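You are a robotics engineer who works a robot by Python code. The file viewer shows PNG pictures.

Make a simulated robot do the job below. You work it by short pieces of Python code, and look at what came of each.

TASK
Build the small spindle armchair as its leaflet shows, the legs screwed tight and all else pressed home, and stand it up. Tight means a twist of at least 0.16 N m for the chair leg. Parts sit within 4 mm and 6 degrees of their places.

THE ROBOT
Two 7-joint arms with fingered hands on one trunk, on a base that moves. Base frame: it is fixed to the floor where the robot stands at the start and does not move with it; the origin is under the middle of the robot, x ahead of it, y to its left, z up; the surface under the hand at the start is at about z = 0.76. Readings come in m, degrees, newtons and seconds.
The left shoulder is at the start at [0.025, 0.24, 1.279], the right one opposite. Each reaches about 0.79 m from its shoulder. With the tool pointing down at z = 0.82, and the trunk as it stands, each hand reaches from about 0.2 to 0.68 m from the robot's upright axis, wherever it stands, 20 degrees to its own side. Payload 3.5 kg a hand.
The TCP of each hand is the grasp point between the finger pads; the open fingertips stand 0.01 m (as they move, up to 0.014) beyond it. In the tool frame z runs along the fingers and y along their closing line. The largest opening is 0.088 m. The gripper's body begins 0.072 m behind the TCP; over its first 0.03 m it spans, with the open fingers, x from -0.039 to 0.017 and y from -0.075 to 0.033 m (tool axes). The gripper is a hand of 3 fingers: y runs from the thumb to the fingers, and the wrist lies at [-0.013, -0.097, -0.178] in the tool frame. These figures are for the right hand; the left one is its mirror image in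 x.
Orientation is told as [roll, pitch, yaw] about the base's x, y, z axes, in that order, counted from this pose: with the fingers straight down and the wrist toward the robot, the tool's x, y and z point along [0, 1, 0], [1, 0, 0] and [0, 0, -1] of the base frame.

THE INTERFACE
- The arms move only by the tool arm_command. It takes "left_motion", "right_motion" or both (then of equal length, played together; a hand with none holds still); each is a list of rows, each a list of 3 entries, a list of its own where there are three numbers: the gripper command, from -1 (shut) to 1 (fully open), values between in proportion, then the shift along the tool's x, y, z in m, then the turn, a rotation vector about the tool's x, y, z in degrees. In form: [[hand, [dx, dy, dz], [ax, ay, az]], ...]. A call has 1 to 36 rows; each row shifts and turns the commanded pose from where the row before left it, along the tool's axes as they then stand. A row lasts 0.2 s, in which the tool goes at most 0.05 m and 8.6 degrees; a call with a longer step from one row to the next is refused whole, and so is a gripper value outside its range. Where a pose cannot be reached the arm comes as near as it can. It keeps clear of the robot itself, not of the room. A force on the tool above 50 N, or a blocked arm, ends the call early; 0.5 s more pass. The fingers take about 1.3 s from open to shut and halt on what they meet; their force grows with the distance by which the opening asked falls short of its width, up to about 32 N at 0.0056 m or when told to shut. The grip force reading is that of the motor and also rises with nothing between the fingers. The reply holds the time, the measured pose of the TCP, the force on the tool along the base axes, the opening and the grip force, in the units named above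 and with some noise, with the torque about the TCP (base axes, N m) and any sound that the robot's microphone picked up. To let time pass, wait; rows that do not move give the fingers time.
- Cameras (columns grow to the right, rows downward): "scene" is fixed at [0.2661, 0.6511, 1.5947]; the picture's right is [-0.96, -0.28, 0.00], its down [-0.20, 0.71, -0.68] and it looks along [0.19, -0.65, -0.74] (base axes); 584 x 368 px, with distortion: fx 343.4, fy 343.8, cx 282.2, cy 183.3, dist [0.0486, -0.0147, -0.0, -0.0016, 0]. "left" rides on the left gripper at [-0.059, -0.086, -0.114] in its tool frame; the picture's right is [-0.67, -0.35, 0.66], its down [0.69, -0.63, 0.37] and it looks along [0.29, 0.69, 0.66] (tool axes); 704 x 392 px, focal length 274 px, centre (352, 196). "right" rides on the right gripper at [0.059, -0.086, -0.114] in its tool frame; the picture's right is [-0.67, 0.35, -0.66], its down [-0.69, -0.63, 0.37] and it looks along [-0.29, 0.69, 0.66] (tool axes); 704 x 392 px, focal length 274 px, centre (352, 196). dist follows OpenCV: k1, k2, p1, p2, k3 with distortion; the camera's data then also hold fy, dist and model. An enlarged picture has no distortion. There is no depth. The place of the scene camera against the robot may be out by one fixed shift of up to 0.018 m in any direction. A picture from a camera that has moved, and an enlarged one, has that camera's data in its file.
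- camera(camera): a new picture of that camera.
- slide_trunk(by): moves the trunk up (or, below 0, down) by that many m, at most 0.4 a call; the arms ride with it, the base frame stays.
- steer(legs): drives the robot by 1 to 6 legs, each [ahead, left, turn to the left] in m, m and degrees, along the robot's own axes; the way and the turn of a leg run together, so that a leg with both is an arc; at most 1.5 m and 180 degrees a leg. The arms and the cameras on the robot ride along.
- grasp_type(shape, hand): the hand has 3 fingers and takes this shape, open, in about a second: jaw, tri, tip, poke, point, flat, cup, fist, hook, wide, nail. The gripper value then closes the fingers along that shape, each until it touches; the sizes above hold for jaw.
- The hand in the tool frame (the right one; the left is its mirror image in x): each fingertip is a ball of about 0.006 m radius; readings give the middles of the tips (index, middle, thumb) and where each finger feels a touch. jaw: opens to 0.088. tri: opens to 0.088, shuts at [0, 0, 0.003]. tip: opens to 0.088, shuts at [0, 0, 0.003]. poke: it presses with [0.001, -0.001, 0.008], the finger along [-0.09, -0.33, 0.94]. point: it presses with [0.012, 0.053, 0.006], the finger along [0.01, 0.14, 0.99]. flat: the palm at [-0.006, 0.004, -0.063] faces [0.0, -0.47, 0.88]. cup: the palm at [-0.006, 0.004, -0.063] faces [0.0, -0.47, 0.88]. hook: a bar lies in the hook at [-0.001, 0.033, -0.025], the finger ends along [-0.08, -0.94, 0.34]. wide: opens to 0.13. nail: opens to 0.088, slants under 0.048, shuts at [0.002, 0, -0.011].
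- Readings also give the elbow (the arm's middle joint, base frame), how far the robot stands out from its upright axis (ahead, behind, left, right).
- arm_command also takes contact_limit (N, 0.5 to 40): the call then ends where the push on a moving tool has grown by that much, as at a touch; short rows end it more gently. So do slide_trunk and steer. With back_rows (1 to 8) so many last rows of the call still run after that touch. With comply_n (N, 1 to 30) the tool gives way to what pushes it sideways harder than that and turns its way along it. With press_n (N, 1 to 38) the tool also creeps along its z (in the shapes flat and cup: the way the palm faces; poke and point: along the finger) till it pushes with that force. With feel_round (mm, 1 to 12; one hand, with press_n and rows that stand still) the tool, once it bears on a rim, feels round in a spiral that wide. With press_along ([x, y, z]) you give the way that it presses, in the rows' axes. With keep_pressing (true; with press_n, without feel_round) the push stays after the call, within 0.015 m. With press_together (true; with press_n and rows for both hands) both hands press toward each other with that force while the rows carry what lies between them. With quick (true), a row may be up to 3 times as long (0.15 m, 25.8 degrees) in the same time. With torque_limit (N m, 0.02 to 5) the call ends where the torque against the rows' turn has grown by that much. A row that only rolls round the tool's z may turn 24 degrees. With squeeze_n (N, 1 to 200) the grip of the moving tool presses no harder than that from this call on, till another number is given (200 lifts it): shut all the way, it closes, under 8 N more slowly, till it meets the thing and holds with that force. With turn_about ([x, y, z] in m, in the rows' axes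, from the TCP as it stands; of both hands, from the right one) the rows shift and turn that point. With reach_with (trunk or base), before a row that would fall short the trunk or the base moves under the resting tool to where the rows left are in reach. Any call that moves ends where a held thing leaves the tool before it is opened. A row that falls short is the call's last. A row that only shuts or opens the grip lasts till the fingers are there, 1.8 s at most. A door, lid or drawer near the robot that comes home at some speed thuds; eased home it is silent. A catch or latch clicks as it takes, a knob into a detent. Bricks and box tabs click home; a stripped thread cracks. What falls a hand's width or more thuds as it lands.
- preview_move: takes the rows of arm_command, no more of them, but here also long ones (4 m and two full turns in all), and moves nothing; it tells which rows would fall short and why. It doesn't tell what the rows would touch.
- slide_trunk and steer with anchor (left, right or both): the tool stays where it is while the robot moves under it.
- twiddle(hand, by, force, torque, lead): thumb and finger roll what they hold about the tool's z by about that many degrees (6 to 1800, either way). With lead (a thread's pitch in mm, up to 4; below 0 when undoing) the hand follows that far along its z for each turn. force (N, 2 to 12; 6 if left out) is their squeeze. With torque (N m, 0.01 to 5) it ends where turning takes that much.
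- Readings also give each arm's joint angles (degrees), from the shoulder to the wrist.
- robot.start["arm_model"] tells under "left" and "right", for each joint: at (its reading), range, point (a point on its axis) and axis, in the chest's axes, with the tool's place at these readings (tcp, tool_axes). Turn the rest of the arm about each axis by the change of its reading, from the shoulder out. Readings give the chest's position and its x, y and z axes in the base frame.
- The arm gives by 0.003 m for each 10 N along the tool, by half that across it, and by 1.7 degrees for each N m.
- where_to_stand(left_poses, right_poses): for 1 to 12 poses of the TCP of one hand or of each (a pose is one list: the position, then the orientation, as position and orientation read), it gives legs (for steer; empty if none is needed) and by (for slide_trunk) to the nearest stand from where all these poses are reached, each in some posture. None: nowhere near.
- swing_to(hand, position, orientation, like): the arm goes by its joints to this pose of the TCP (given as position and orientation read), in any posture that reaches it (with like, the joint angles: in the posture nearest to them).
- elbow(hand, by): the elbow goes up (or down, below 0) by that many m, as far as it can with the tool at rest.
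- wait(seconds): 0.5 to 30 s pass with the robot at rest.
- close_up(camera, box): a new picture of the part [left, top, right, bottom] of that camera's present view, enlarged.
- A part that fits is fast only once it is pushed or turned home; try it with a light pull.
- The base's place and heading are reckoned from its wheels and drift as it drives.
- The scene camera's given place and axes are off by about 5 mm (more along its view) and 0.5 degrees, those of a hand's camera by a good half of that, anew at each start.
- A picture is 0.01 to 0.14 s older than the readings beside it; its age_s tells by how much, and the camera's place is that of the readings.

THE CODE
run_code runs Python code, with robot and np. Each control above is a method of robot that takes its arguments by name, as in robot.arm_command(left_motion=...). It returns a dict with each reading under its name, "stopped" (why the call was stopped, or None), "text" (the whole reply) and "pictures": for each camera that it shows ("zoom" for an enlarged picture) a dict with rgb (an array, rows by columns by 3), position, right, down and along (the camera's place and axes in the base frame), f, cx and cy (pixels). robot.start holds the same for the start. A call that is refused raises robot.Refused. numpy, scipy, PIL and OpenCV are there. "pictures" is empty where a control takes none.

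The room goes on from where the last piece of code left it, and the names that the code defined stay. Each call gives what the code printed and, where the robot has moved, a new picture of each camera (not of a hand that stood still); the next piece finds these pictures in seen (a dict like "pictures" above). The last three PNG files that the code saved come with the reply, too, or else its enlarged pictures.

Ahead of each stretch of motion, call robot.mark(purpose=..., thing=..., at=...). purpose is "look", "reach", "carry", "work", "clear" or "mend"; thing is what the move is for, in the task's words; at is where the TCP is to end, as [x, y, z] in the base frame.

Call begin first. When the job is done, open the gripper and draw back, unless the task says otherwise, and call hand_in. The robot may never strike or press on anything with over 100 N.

Request:
begin()

```text
The code runs in /workdir/runs/start0.
clock: 0.0
left_position: [0.3926, 0.1026, 1.0392]
left_orientation: [0.0, 0.1, 0.0]
left_wrist_force: [-0.2, -0.1, 0.1]
left_torque: [-0.01, -0.01, -0.03]
left_gripper_width: 0.0874
left_finger_force: 0.1
left_shape: jaw
left_fingertips: [[-0.005, 0.0492, 0.0019], [0.0088, 0.05, 0.0034], [0.0005, -0.0495, 0.0011]]
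left_joint angles: [19.8, -1.1, -20.9, 129.8, 48.0, -147.1, 79.7]
left_elbow: [0.1396, 0.2154, 0.9989]
right_position: [0.3836, -0.2158, 1.045]
right_orientation: [0.1, 0.1, 0.0]
right_wrist_force: [-0.1, -0.8, 0.4]
right_torque: [0.03, -0.03, 0.01]
right_gripper_width: 0.0876
right_finger_force: 0.0
right_shape: jaw
right_fingertips: [[0.0048, 0.0492, 0.0011], [-0.0094, 0.0498, 0.0037], [0.0005, -0.0502, 0.002]]
right_joint angles: [15.1, -3.9, 3.8, 137.5, 55.8, -148.5, 57.4]
right_elbow: [0.117, -0.2154, 0.9914]
trunk travel left (down, up): [-0.353, 0.102]
robot x, y, heading: [-0.0, -0.0023, -0.2]
stands out: [0.456, 0.23, 0.3, 0.301]
chest position: [-0.0203, 0.0004, 1.2784]
chest axes: [[0.9995, 0.0, -0.0303], [0.0, 1.0, 0.0002], [0.0303, -0.0002, 0.9995]]
at 0 s; pictures: scene, right, left
```

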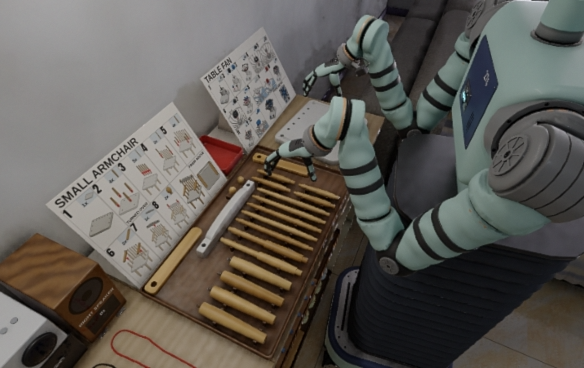

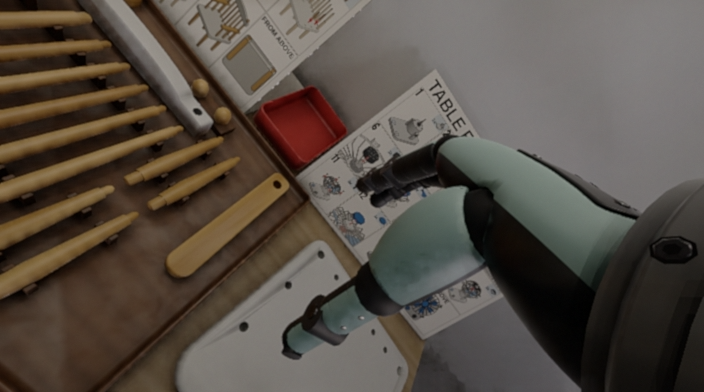

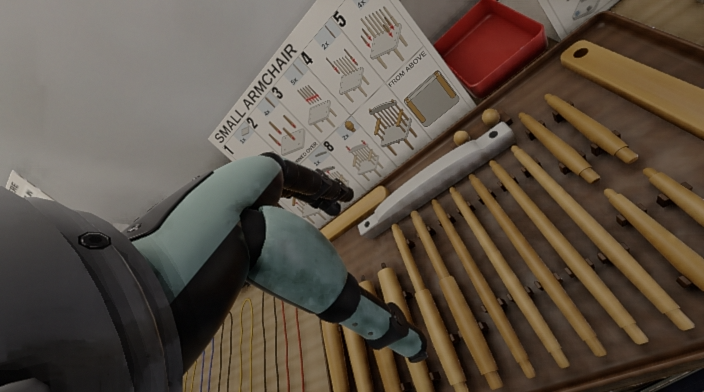

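```python
from PIL import Image
import json
print(robot.start.keys())
print(json.dumps(robot.start["arm_model"],indent=None))
for c,p in robot.start['pictures'].items():
    print(c,{k:v for k,v in p.items() if k!='rgb'})
z=robot.close_up(camera='scene',box=[40,95,230,295])
print(z['text']); print({k:v for k,v in z['pictures']['zoom'].items() if k!='rgb'}, z['pictures']['zoom']['rgb'].shape)
```

```text
dict_keys(['stopped', 'text', 'clock', 'left_position', 'left_orientation', 'left_wrist_force', 'left_torque', 'left_gripper_width', 'left_finger_force', 'left_shape', 'left_fingertips', 'left_joint angles', 'left_elbow', 'right_position', 'right_orientation', 'right_wrist_force', 'right_torque', 'right_gripper_width', 'right_finger_force', 'right_shape', 'right_fingertips', 'right_joint angles', 'right_elbow', 'trunk travel left (down, up)', 'robot x, y, heading', 'stands out', 'chest position', 'chest axes', 'pictures', 'arm_model'])
{"left": {"at": [19.77, -1.14, -20.89, 129.82, 48.0, -147.08, 79.72], "range": [[-66.0, 170.0], [-23.0, 147.0], [-147.0, 147.0], [2.0, 144.0], [-164.0, 164.0], [-164.0, 164.0], [-172.0, 172.0]], "point": [[0.0382, 0.1733, 0.0011], [0.045, 0.2404, 0.0022], [0.0741, 0.237, -0.0832], [0.1663, 0.2164, -0.2738], [0.2292, 0.178, -0.2124], [0.3146, 0.1157, -0.0493], [0.3491, 0.1156, -0.0922]], "axis": [[0.0004, -0.9554, -0.2953], [0.9406, -0.0999, 0.3244], [-0.3223, 0.0366, 0.9459], [-0.4348, -0.8934, -0.1136], [-0.4395, 0.3206, -0.8391], [-0.9775, -0.1547, -0.1432], [-0.6259, 0.0001, 0.7799]], "slides": [false, false, false, false, false, false, false], "tcp": [0.4169, 0.1029, -0.2241], "tool_axes": [[0.0, 1.0, -0.0002], [0.9995, 0.0, 0.0305], [0.0305, -0.0002, -0.9995]]}, "right": {"at": [15.09, -3.93, 3.81, 137.53, 55.83, -148.45, 57.41], "range":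 [[-66.0, 170.0], [-23.0, 147.0], [-147.0, 147.0], [2.0, 144.0], [-164.0, 164.0], [-164.0, 164.0], [-172.0, 172.0]], "point": [[0.0382, -0.1727, 0.0012], [0.0434, -0.2399, 0.0019], [0.0655, -0.2329, -0.0854], [0.1449, -0.2161, -0.2821], [0.2137, -0.219, -0.2153], [0.306, -0.2287, -0.0445], [0.3404, -0.2287, -0.0874]], "axis": [[-0.0004, -0.9553, 0.2957], [-0.9652, -0.077, -0.2501], [0.2442, 0.0779, -0.9666], [0.0296, -0.9969, -0.0728], [0.4743, -0.0502, 0.8789], [0.882, -0.4665, 0.0664], [0.6257, -0.0003, -0.7801]], "slides": [false, false, false, false, false, false, false], "tcp": [0.4082, -0.2161, -0.2193], "tool_axes": [[0.0001, 1.0, -0.0003], [0.9996, -0.0001, 0.0302], [0.0302, -0.0003, -0.9995]]}}
scene {'position': array([0.2661, 0.6511, 1.5947]), 'right': array([-0.9606, -0.2779,  0.    ]), 'down': array([-0.2045,  0.7068, -0.6773]), 'along': array([ 0.1882, -0.6506, -0.7357]), 'f': 343.4, 'cx': 282.2, 'cy': 183.3, 'fy': 343.8, 'dist': array([ 0.0486, -0.0147, -0.    , -0.0016,  0.    ]), 'model': 'radial', 'age_s': 0.038}
right {'position': array([ 0.2986, -0.1574,  1.1598]), 'right': array([ 0.35  , -0.6702,  0.6544]), 'down': array([-0.6306, -0.6852, -0.3646]), 'along': array([ 0.6928, -0.285 , -0.6625]), 'f': 274.5, 'cx': 352.0, 'cy': 196.0, 'age_s': 0.04}
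left {'position': array([0.3053, 0.0437, 1.155 ]), 'right': array([-0.3493, -0.6692, -0.6558]), 'down': array([-0.6294,  0.6861, -0.3648]), 'along': array([ 0.6941,  0.2854, -0.6609]), 'f': 274.5, 'cx': 352.0, 'cy': 196.0, 'age_s': 0.031}
1.87 times; it has an f, cx and cy of its own
{'position': array([0.2661, 0.6511, 1.5947]), 'right': array([-0.9606, -0.2779,  0.    ]), 'down': array([-0.2045,  0.7068, -0.6773]), 'along': array([ 0.1882, -0.6506, -0.7357]), 'f': 643.5, 'cx': 553.3, 'cy': 164.4, 'age_s': 0.038} (372, 584, 3)
at 0 s; pictures: 002_zoom.png
```

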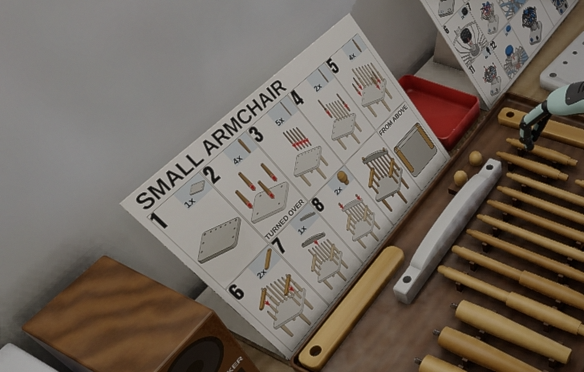

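```python
import cv2
def zoom(cam,box):
    r=robot.close_up(camera=cam,box=box); return r['pictures']['zoom']
def sv(name,img,s=1):
    im=Image.fromarray(np.asarray(img).astype(np.uint8))
    if s!=1: im=im.resize((int(im.width*s),int(im.height*s)),Image.LANCZOS)
    im.save(name)
a=zoom('scene',[55,165,150,235]); b=zoom('scene',[120,115,215,185]); c=zoom('scene',[90,205,185,275])
sv('a.png',a['rgb'],2); sv('b.png',b['rgb'],2); sv('c.png',c['rgb'],2)
```

```text
at 0 s; pictures: a.png, b.png, c.png
```

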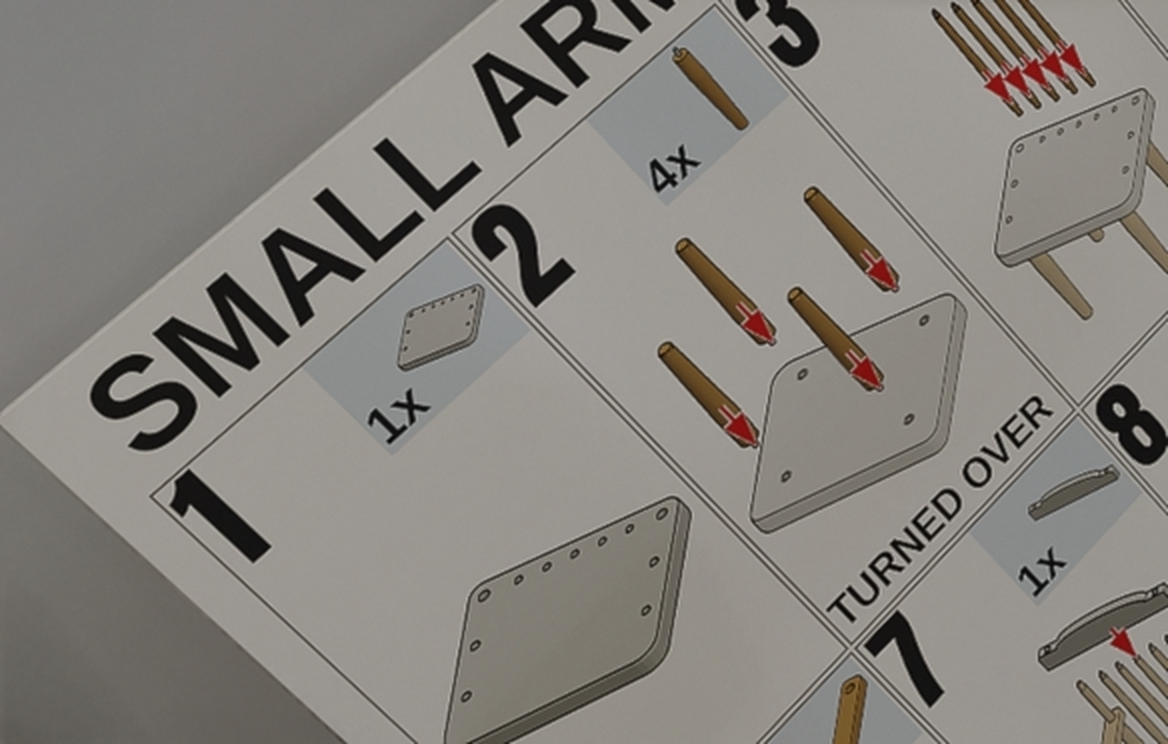

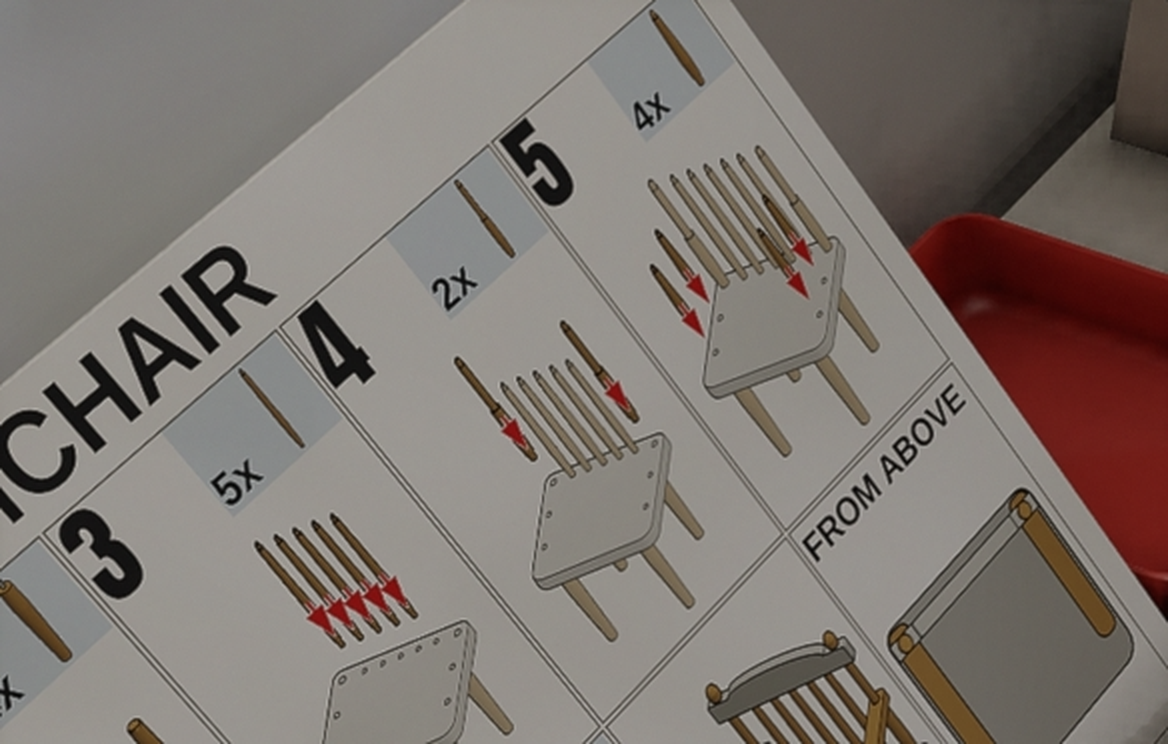

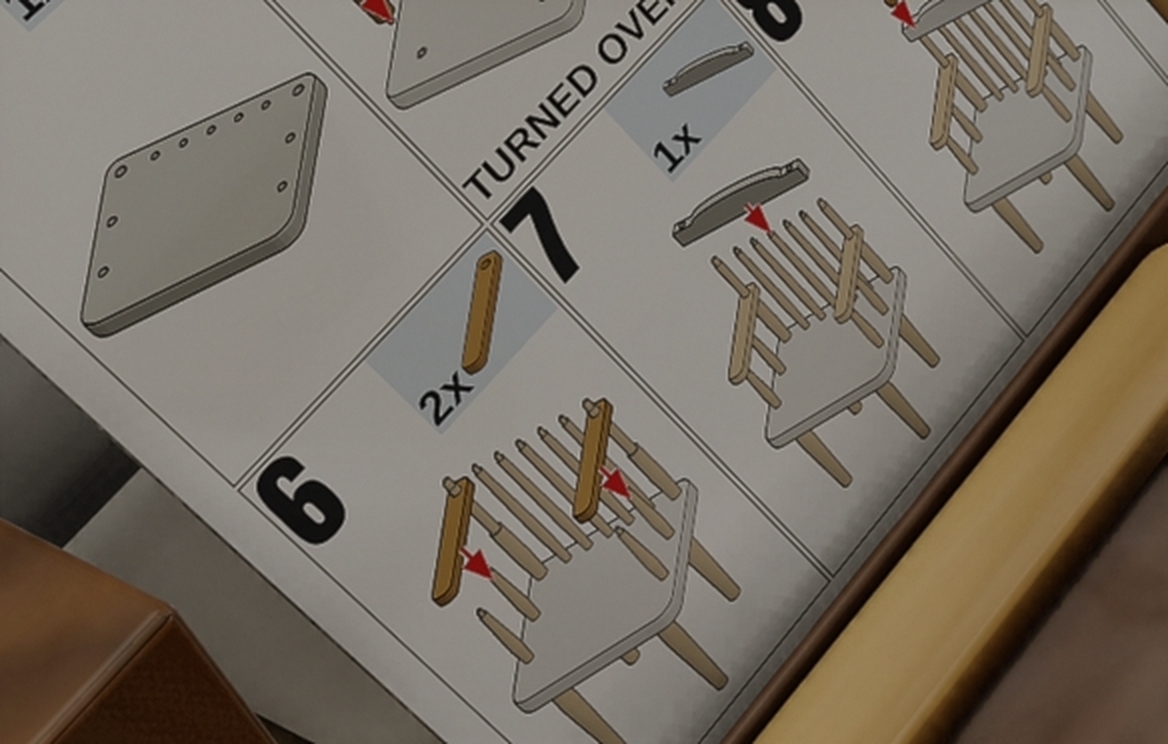

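```python
def proj(cam,P):
    P=np.atleast_2d(np.asarray(P,float)); d=P-cam['position']
    x=d@cam['right']; y=d@cam['down']; z=d@cam['along']
    x=x/z; y=y/z
    if 'dist' in cam:
        k1,k2,p1,p2,k3=cam['dist']; r2=x*x+y*y; g=1+k1*r2+k2*r2*r2+k3*r2**3
        x,y=x*g+2*p1*x*y+p2*(r2+2*x*x), y*g+p1*(r2+2*y*y)+2*p2*x*y
    return np.stack([cam['cx']+cam['f']*x, cam['cy']+cam.get('fy',cam['f'])*y],-1)
def ray(cam,uv):
    u,v=uv
    x=(u-cam['cx'])/cam['f']; y=(v-cam['cy'])/cam.get('fy',cam['f'])
    if 'dist' in cam:
        K=np.eye(3); p=cv2.undistortPoints(np.array([[[x,y]]],float),K,np.array(cam['dist'],float)); x,y=p[0,0]
    d=x*np.array(cam['right'])+y*np.array(cam['down'])+np.array(cam['along']); return d/np.linalg.norm(d)
def onz(cam,uv,z):
    d=ray(cam,uv); t=(z-cam['position'][2])/d[2]; return cam['position']+t*d
def tri(obs):
    A=np.zeros((3,3)); b=np.zeros(3)
    for cam,uv in obs:
        d=ray(cam,uv); M=np.eye(3)-np.outer(d,d); A+=M; b+=M@cam['position']
    P=np.linalg.solve(A,b)
    res=[np.linalg.norm((np.eye(3)-np.outer(ray(c,u),ray(c,u)))@(P-c['position'])) for c,u in obs]
    return P,np.round(res,4)
def tiles(cam,box,w=None):
    W,H=(584,368) if cam=='scene' else (704,392)
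    tw,th=W/6,H/6
    out=[]
    nx=int(np.ceil((box[2]-box[0])/(tw*0.85))); ny=int(np.ceil((box[3]-box[1])/(th*0.85)))
    for i in range(nx):
        for j in range(ny):
            cx=box[0]+(box[2]-box[0])*(i+.5)/nx; cy=box[1]+(box[3]-box[1])*(j+.5)/ny
            l=np.clip(cx-tw/2,0,W-tw); t=np.clip(cy-th/2,0,H-th)
            out.append(zoom(cam,[float(l),float(t),float(l+tw),float(t+th)]))
    return out
def plane_view(cams,O,U,V,w,h):
    # picture of the plane O+u*U+v*V (U,V per pixel)
    uu,vv=np.meshgrid(np.arange(w),np.arange(h))
    P=O+uu.reshape(-1,1)*U+vv.reshape(-1,1)*V
    acc=np.zeros((h,w,3)); wt=np.zeros((h,w))
    for c in cams:
        q=proj(c,P).reshape(h,w,2).astype(np.float32)
        H_,W_=c['rgb'].shape[:2]
        front=((P-c['position'])@c['along']).reshape(h,w)>0
        m=np.minimum(np.minimum(q[...,0],W_-1-q[...,0]),np.minimum(q[...,1],H_-1-q[...,1])).clip(0,30)*front
        if m.max()<=0: continue
        im=cv2.remap(c['rgb'].astype(np.uint8),q[...,0]-0.5,q[...,1]-0.5,cv2.INTER_CUBIC)
        acc+=im*m[...,None]; wt+=m
    return (acc/np.maximum(wt,1e-6)[...,None]).astype(np.uint8)
def bright(im,g=1.6): return np.clip(im.astype(float)*g,0,255).astype(np.uint8)
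S0=tiles('scene',[40,80,390,368])
print(len(S0))
sc=robot.start['pictures']['scene']
def virt(cams,base,box,s):
    # undistorted virtual view; returns cam dict
    w=int((box[2]-box[0])*s); h=int((box[3]-box[1])*s)
    c=dict(position=base['position'],right=base['right'],down=base['down'],along=base['along'],f=base['f']*s,cx=(base['cx']-box[0])*s,cy=(base['cy']-box[1])*s)
    O=c['position']+c['along']+c['right']*(0.5-c['cx'])/c['f']+c['down']*(0.5-c['cy'])/c['f']
    c['rgb']=plane_view(cams,O,c['right']/c['f'],c['down']/c['f'],w,h)
    return c
V=virt(S0,sc,[40,95,235,295],6)
src=np.float32([[(48-40)*6,(205-95)*6],[(172-40)*6,(101-95)*6],[(226-40)*6,(180-95)*6],[(140-40)*6,(291-95)*6]])
M=cv2.getPerspectiveTransform(src,np.float32([[30,30],[1470,30],[1470,1020],[30,1020]]))
sv('a.png',bright(cv2.warpPerspective(V['rgb'],M,(1500,1050)),1.5))
V2=virt(S0,sc,[135,135,360,365],5)
sv('b.png',bright(V2['rgb']))
V3=virt(S0,sc,[255,80,390,190],6)
sv('c.png',bright(V3['rgb']),1.5)
```

```text
30
at 0 s; pictures: a.png, b.png, c.png
```

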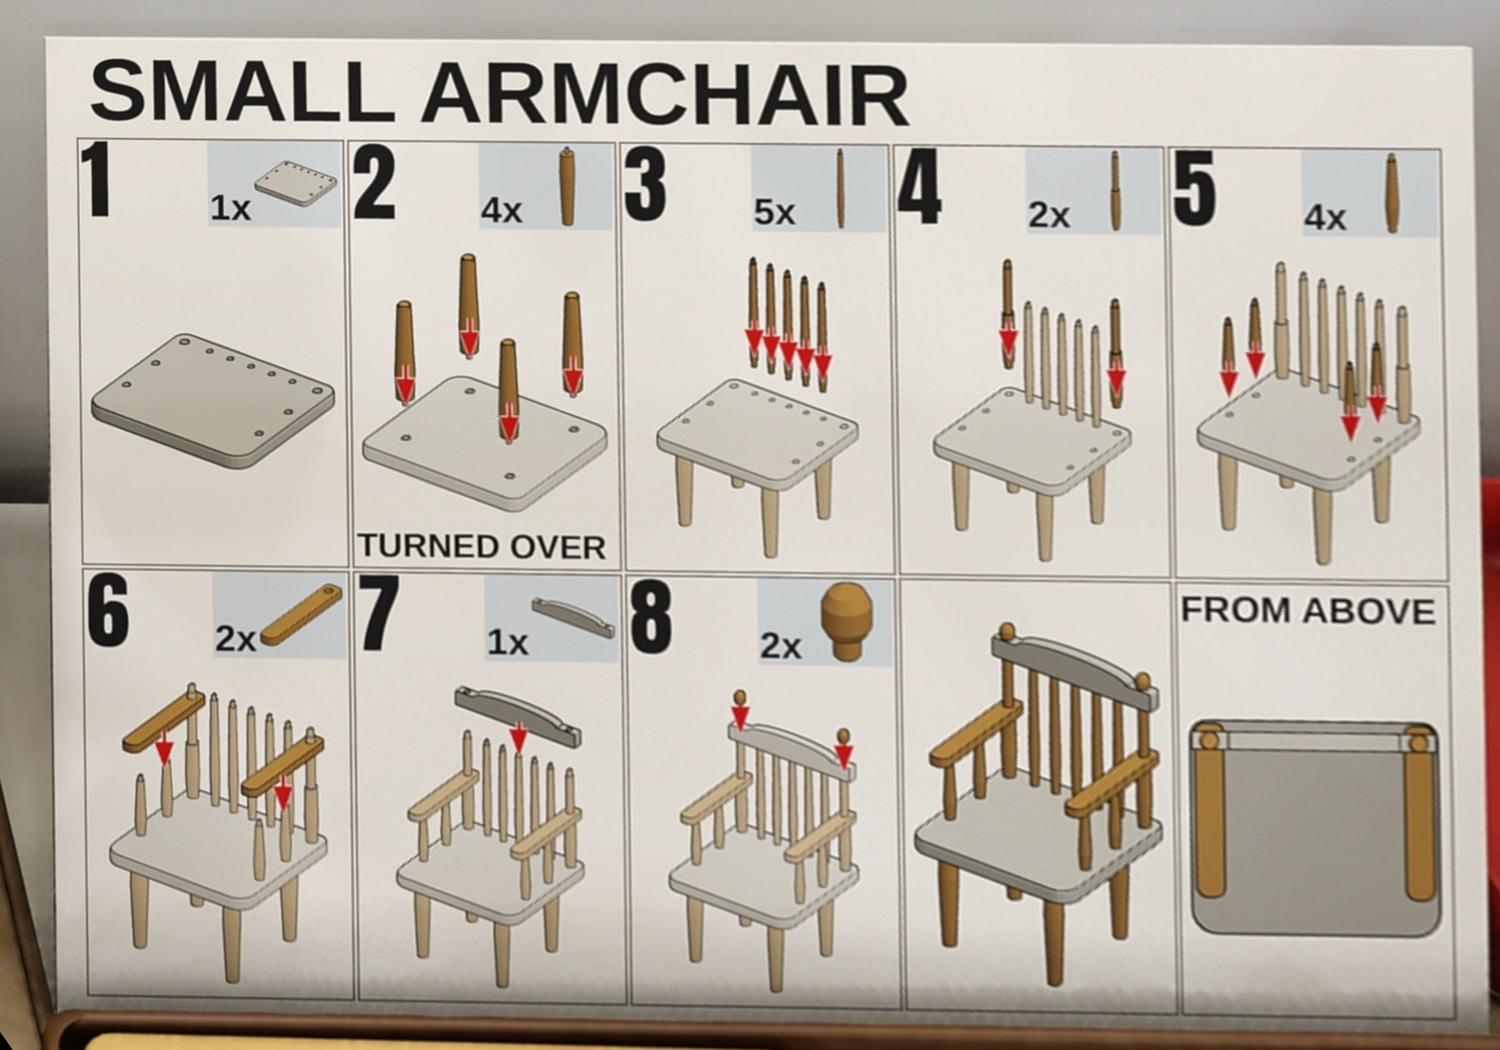

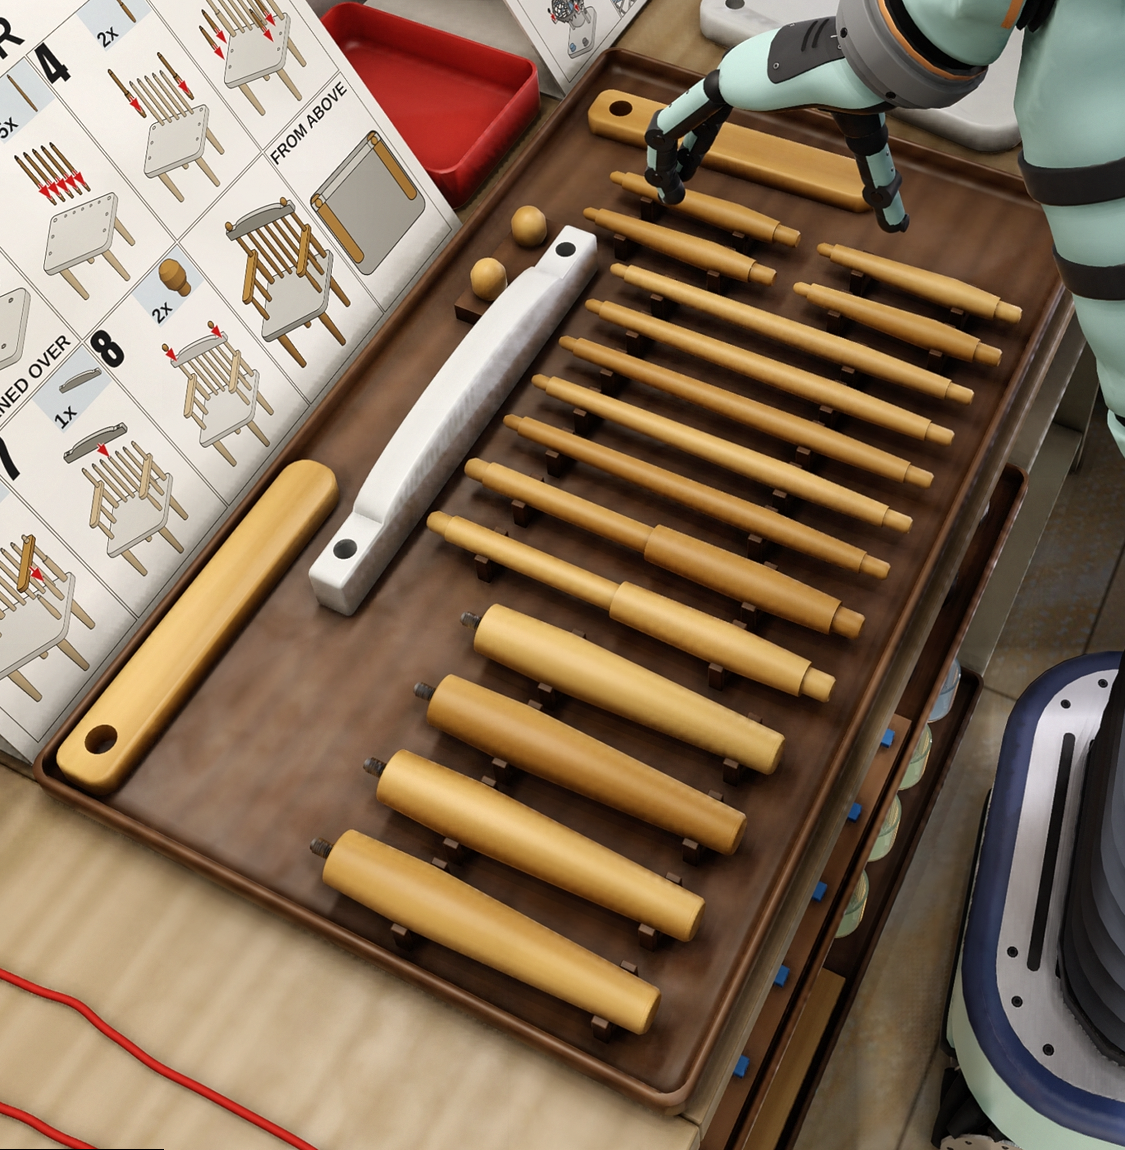

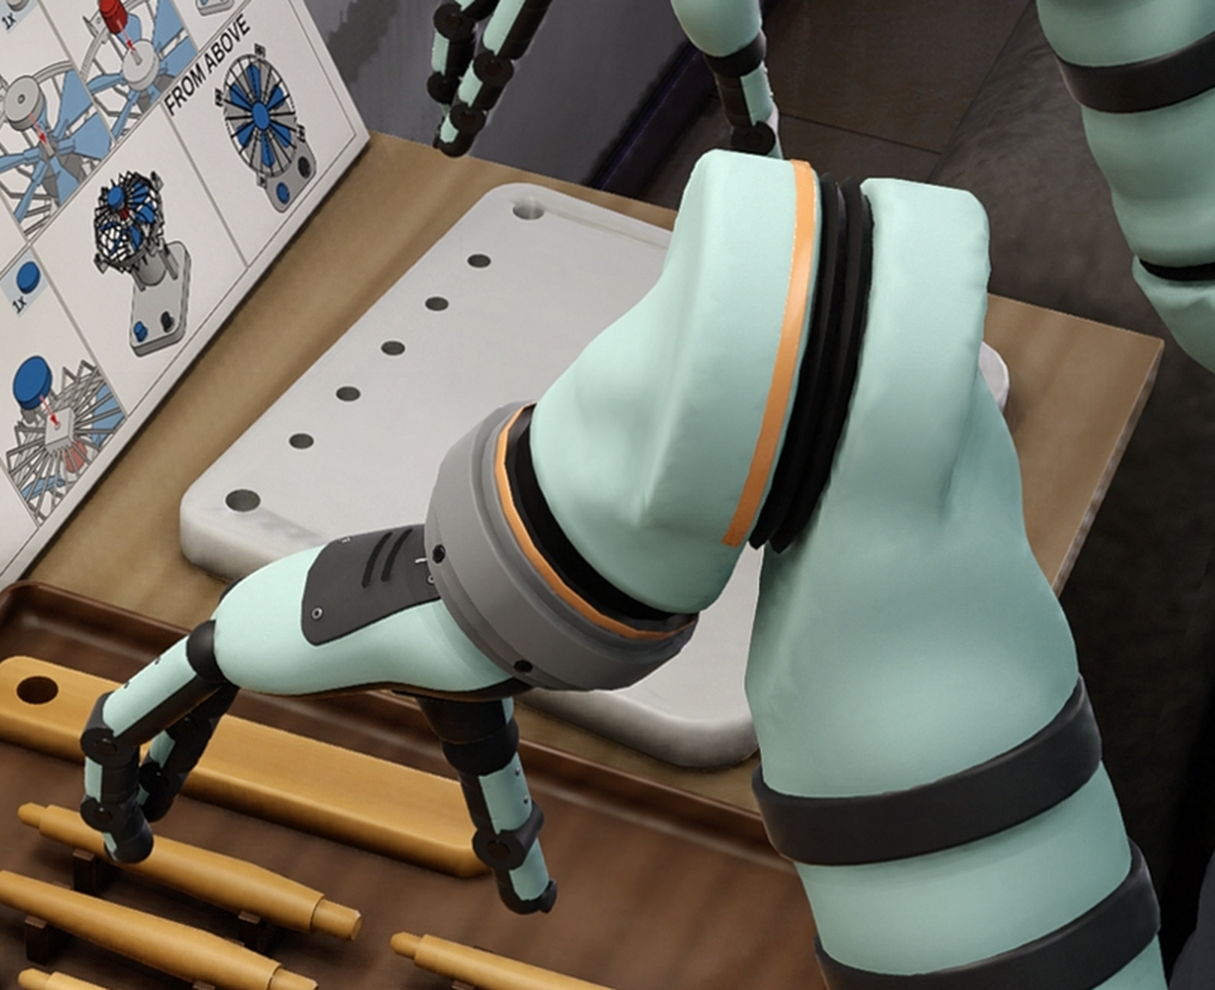

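```python
def tilesN(cam,box,n=3):
    W,H=(584,368) if cam=='scene' else (704,392)
    tw,th=W/n,H/n
    out=[]
    nx=max(1,int(np.ceil((box[2]-box[0])/(tw*0.9)))); ny=max(1,int(np.ceil((box[3]-box[1])/(th*0.9))))
    for i in range(nx):
        for j in range(ny):
            cx=box[0]+(box[2]-box[0])*(i+.5)/nx; cy=box[1]+(box[3]-box[1])*(j+.5)/ny
            l=np.clip(cx-tw/2,0,W-tw); t=np.clip(cy-th/2,0,H-th)
            out.append(zoom(cam,[float(l),float(t),float(l+tw),float(t+th)]))
    return out
R0=tilesN('right',[0,0,440,392],4); L0=tilesN('left',[300,0,704,392],4)
VR=virt(R0,R0[0]|dict(f=274.5,cx=352,cy=196),[0,0,440,392],3)
VL=virt(L0,L0[0]|dict(f=274.5,cx=352,cy=196),[300,0,704,392],3)
sv('a.png',bright(VR['rgb'],2)); sv('b.png',bright(VL['rgb'],1.7))
top=plane_view(S0,np.array([0.75,0.55,0.775]),np.array([0,-0.0008,0]),np.array([-0.0008,0,0]),1400,750)
sv('c.png',bright(top))
```

```text
at 0 s; pictures: a.png, b.png, c.png
```

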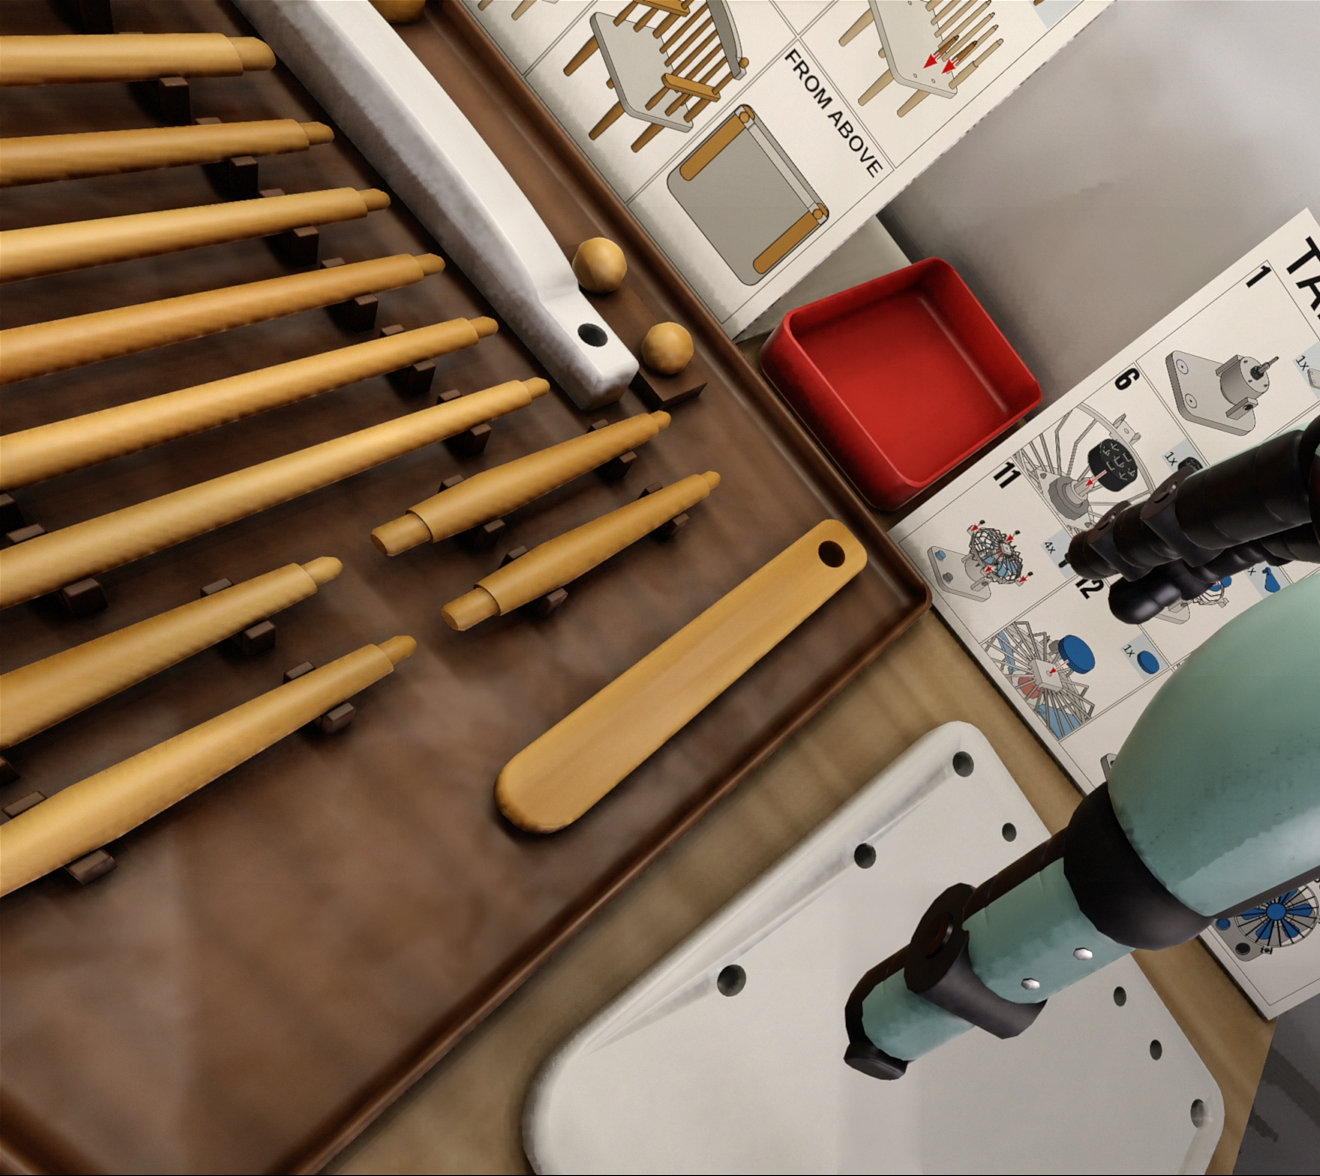

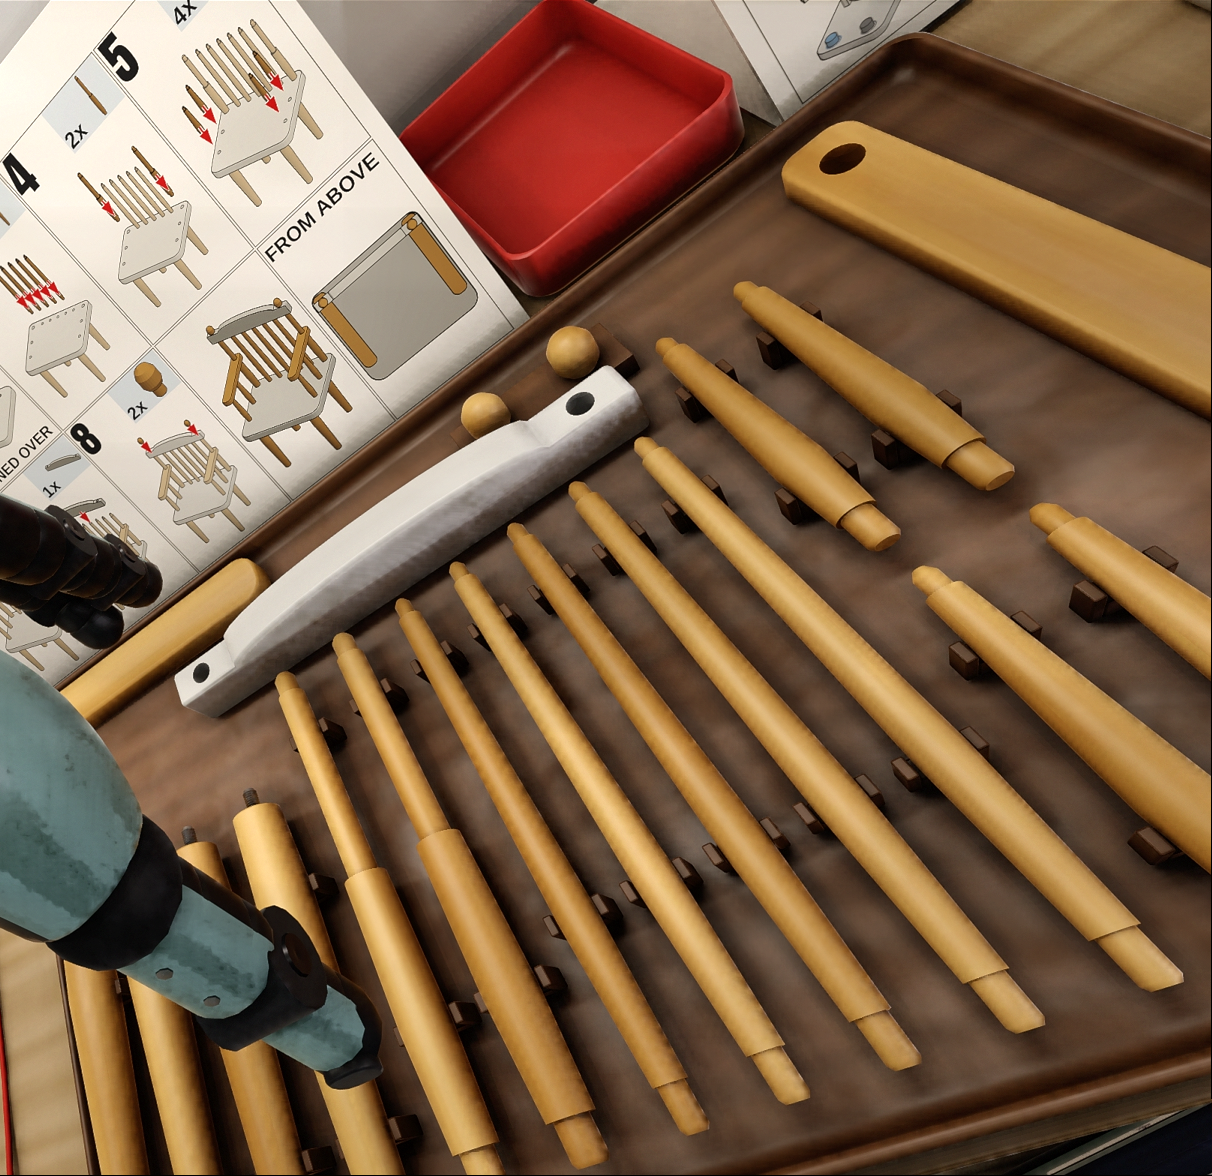

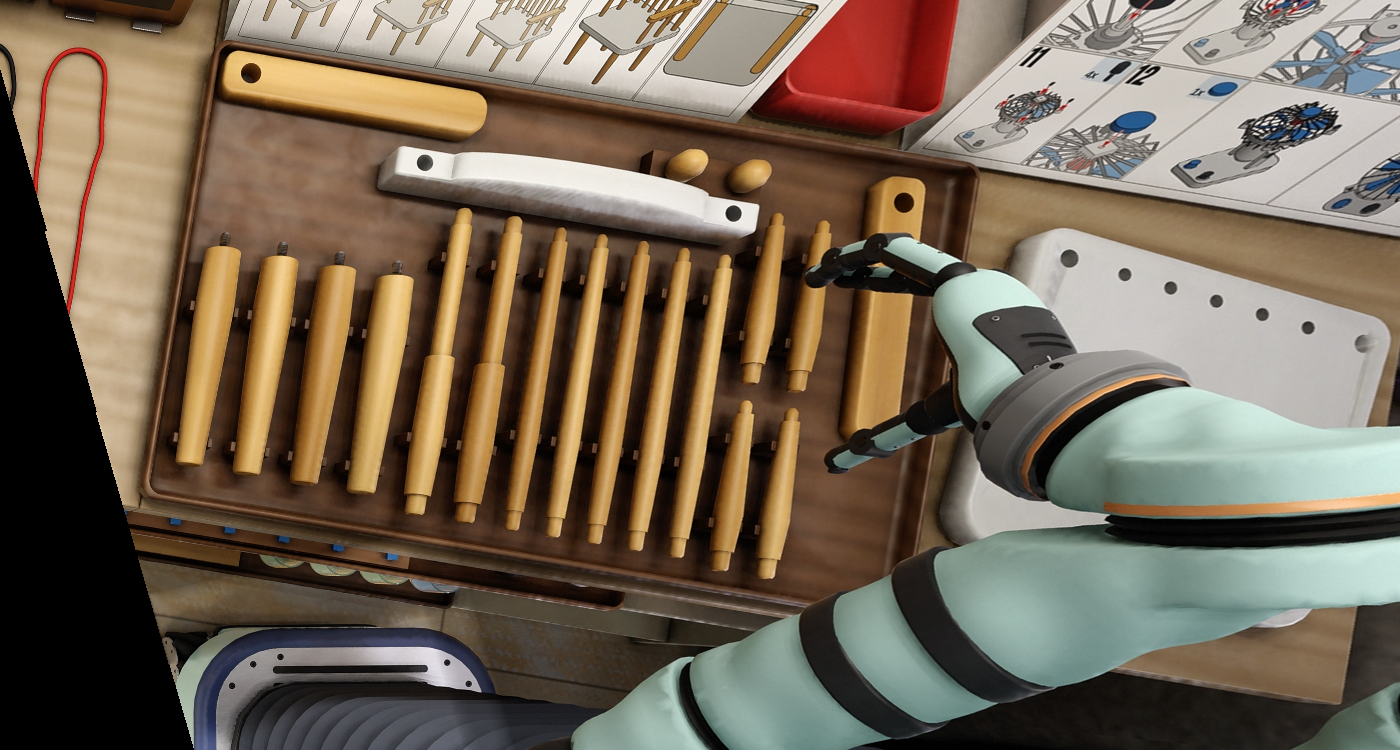

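```python
np.set_printoptions(precision=4,suppress=True,linewidth=160)
F={
'armRhole':[(V2,(620,107)),(VR,(831,553)),(VL,(843,157))],
'crestR':[(V2,(566,249)),(VR,(592,335)),(VL,(580,403))],
'crestL':[(V2,(345,548)),(VL,(202,673))],
'knobR':[(V2,(528,226)),(VR,(667,348)),(VL,(572,352))],
'knobL':[(V2,(489,278)),(VR,(600,264)),(VL,(486,416))],
'hP1':[(V3,(241/1.5,500/1.5)),(VR,(962,763))],
'hS1':[(V3,(301/1.5,441/1.5)),(VR,(1009,831))],
'hS4':[(V3,(437/1.5,303/1.5)),(VR,(1120,996))],
'hS5':[(V3,(479/1.5,261/1.5)),(VR,(1155,1049))],
'hP2':[(V3,(528/1.5,209/1.5)),(VR,(1198,1112))],
'S5t':[(V2,(612,269)),(VR,(549,385)),(VL,(639,440))],
'S4t':[(V2,(587,304)),(VR,(497,326)),(VL,(574,484))],
'S3t':[(V2,(560,342)),(VR,(444,263)),(VL,(512,525))],
'S2t':[(V2,(533,380)),(VR,(389,199)),(VL,(456,564))],
'S1t':[(V2,(504,420)),(VR,(333,133)),(VL,(401,600))],
'P2t':[(V2,(466,466)),(VR,(274,55)),(VL,(341,634))],
'P1t':[(V2,(428,519)),(VL,(284,673))],
'A1t':[(V2,(584,212)),(VR,(670,417)),(VL,(660,340))],
'A2t':[(V2,(611,176)),(VR,(719,477)),(VL,(736,286))],
'A3t':[(V2,(794,288)),(VR,(341,565)),(VL,(916,570))],
'A4t':[(V2,(818,248)),(VR,(415,643)),(VL,(1033,509))],
'L4t':[(V2,(463,618)),(VL,(250,791))],
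'L3t':[(V2,(416,688)),(VL,(189,829))],
}
for k,o in F.items():
    print(k,*tri(o), '| hands only', *(tri(o[1:]) if len(o)==3 else ['']))
```

```text
armRhole [ 0.5949 -0.1954  0.7599] [0.0046 0.0056 0.0082] | hands only [ 0.5794 -0.1903  0.7813] [0.0041 0.0041]
crestR [ 0.5774 -0.037   0.7807] [0.0039 0.0057 0.0076] | hands only [ 0.5634 -0.0395  0.8006] [0.0037 0.0037]
crestL [0.6213 0.2091 0.7737] [0.0001 0.0001] | hands only 
knobR [ 0.6123 -0.0579  0.7707] [0.0039 0.0059 0.0078] | hands only [ 0.5964 -0.0594  0.7912] [0.004 0.004]
knobL [ 0.6197 -0.0066  0.7727] [0.004  0.0066 0.008 ] | hands only [ 0.603  -0.0107  0.794 ] [0.0044 0.0044]
hP1 [ 0.554  -0.3322  0.7542] [0.0026 0.0026] | hands only 
hS1 [ 0.5418 -0.3829  0.7505] [0.0032 0.0032] | hands only 
hS4 [ 0.5126 -0.5154  0.7372] [0.0033 0.0033] | hands only 
hS5 [ 0.5031 -0.562   0.7309] [0.0034 0.0034] | hands only 
hP2 [ 0.4917 -0.6205  0.7239] [0.0033 0.0033] | hands only 
S5t [ 0.549  -0.0418  0.7654] [0.0039 0.0057 0.0074] | hands only [ 0.5371 -0.0439  0.7852] [0.0038 0.0038]
S4t [ 0.5541 -0.008   0.7662] [0.0035 0.0056 0.0073] | hands only [ 0.5417 -0.0116  0.7861] [0.0036 0.0036]
S3t [0.56   0.0263 0.7666] [0.0036 0.0059 0.0075] | hands only [0.5465 0.0208 0.7878] [0.0036 0.0036]
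S2t [0.565  0.06   0.7674] [0.0035 0.0063 0.0078] | hands only [0.5503 0.0524 0.7899] [0.0039 0.0039]
S1t [0.5708 0.0939 0.768 ] [0.0032 0.0063 0.0076] | hands only [0.5555 0.0845 0.7907] [0.0038 0.0038]
P2t [0.5799 0.1318 0.7688] [0.0032 0.0064 0.0075] | hands only [0.5635 0.1198 0.7926] [0.0036 0.0036]
P1t [0.5907 0.169  0.7574] [0.0001 0.0001] | hands only 
A1t [ 0.5838 -0.0855  0.7653] [0.0042 0.0058 0.0075] | hands only [ 0.5703 -0.0858  0.7852] [0.004 0.004]
A2t [ 0.578  -0.1237  0.7639] [0.004  0.0054 0.007 ] | hands only [ 0.5659 -0.1224  0.7821] [0.0038 0.0038]
A3t [ 0.4289 -0.0584  0.7642] [0.0041 0.0035 0.0069] | hands only [ 0.4221 -0.0596  0.7818] [0.0023 0.0023]
A4t [ 0.4226 -0.097   0.7633] [0.0041 0.0031 0.0066] | hands only [ 0.4164 -0.0966  0.7791] [0.0024 0.0024]
L4t [0.5452 0.2249 0.7593] [0.0006 0.0006] | hands only 
L3t [0.5525 0.2719 0.7607] [0.0008 0.0008] | hands only
at 0 s; pictures: none, as the robot has not moved
```

```python
S1=tilesN('scene',[0,0,584,368],3)
Vf=virt(S1,sc,[0,0,584,368],2.5)
im=(255*(Vf['rgb']/255.)**0.55).astype(np.uint8).copy()
for x in np.arange(-0.6,0.81,0.2):
    for y in np.arange(-1.6,0.61,0.2):
        q=proj(Vf,[x,y,0])[0]
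        if 0<q[0]<1460 and 0<q[1]<920:
            cv2.circle(im,(int(q[0]),int(q[1])),2,(255,255,0),-1); cv2.putText(im,f"{x:.1f},{y:.1f}",(int(q[0])+3,int(q[1])),0,0.35,(255,255,0),1)
sv('a.png',im)
Z=virt(S1,sc,[300,0,500,200],5); sv('b.png',(255*(Z['rgb']/255.)**0.45).astype(np.uint8))
print(R0[0]['position'],L0[0]['position'],R0[0]['along'],L0[0]['along'],R0[-1]['position'],L0[-1]['position'])
print([m for m in dir(robot) if not m.startswith('_')])
```

```text
[ 0.2986 -0.1574  1.1598] [0.3053 0.0437 1.155 ] [ 0.6928 -0.285  -0.6625] [ 0.6941  0.2854 -0.6609] [ 0.2986 -0.1574  1.1598] [0.3053 0.0437 1.155 ]
['Refused', 'start']
at 0 s; pictures: a.png, b.png
```

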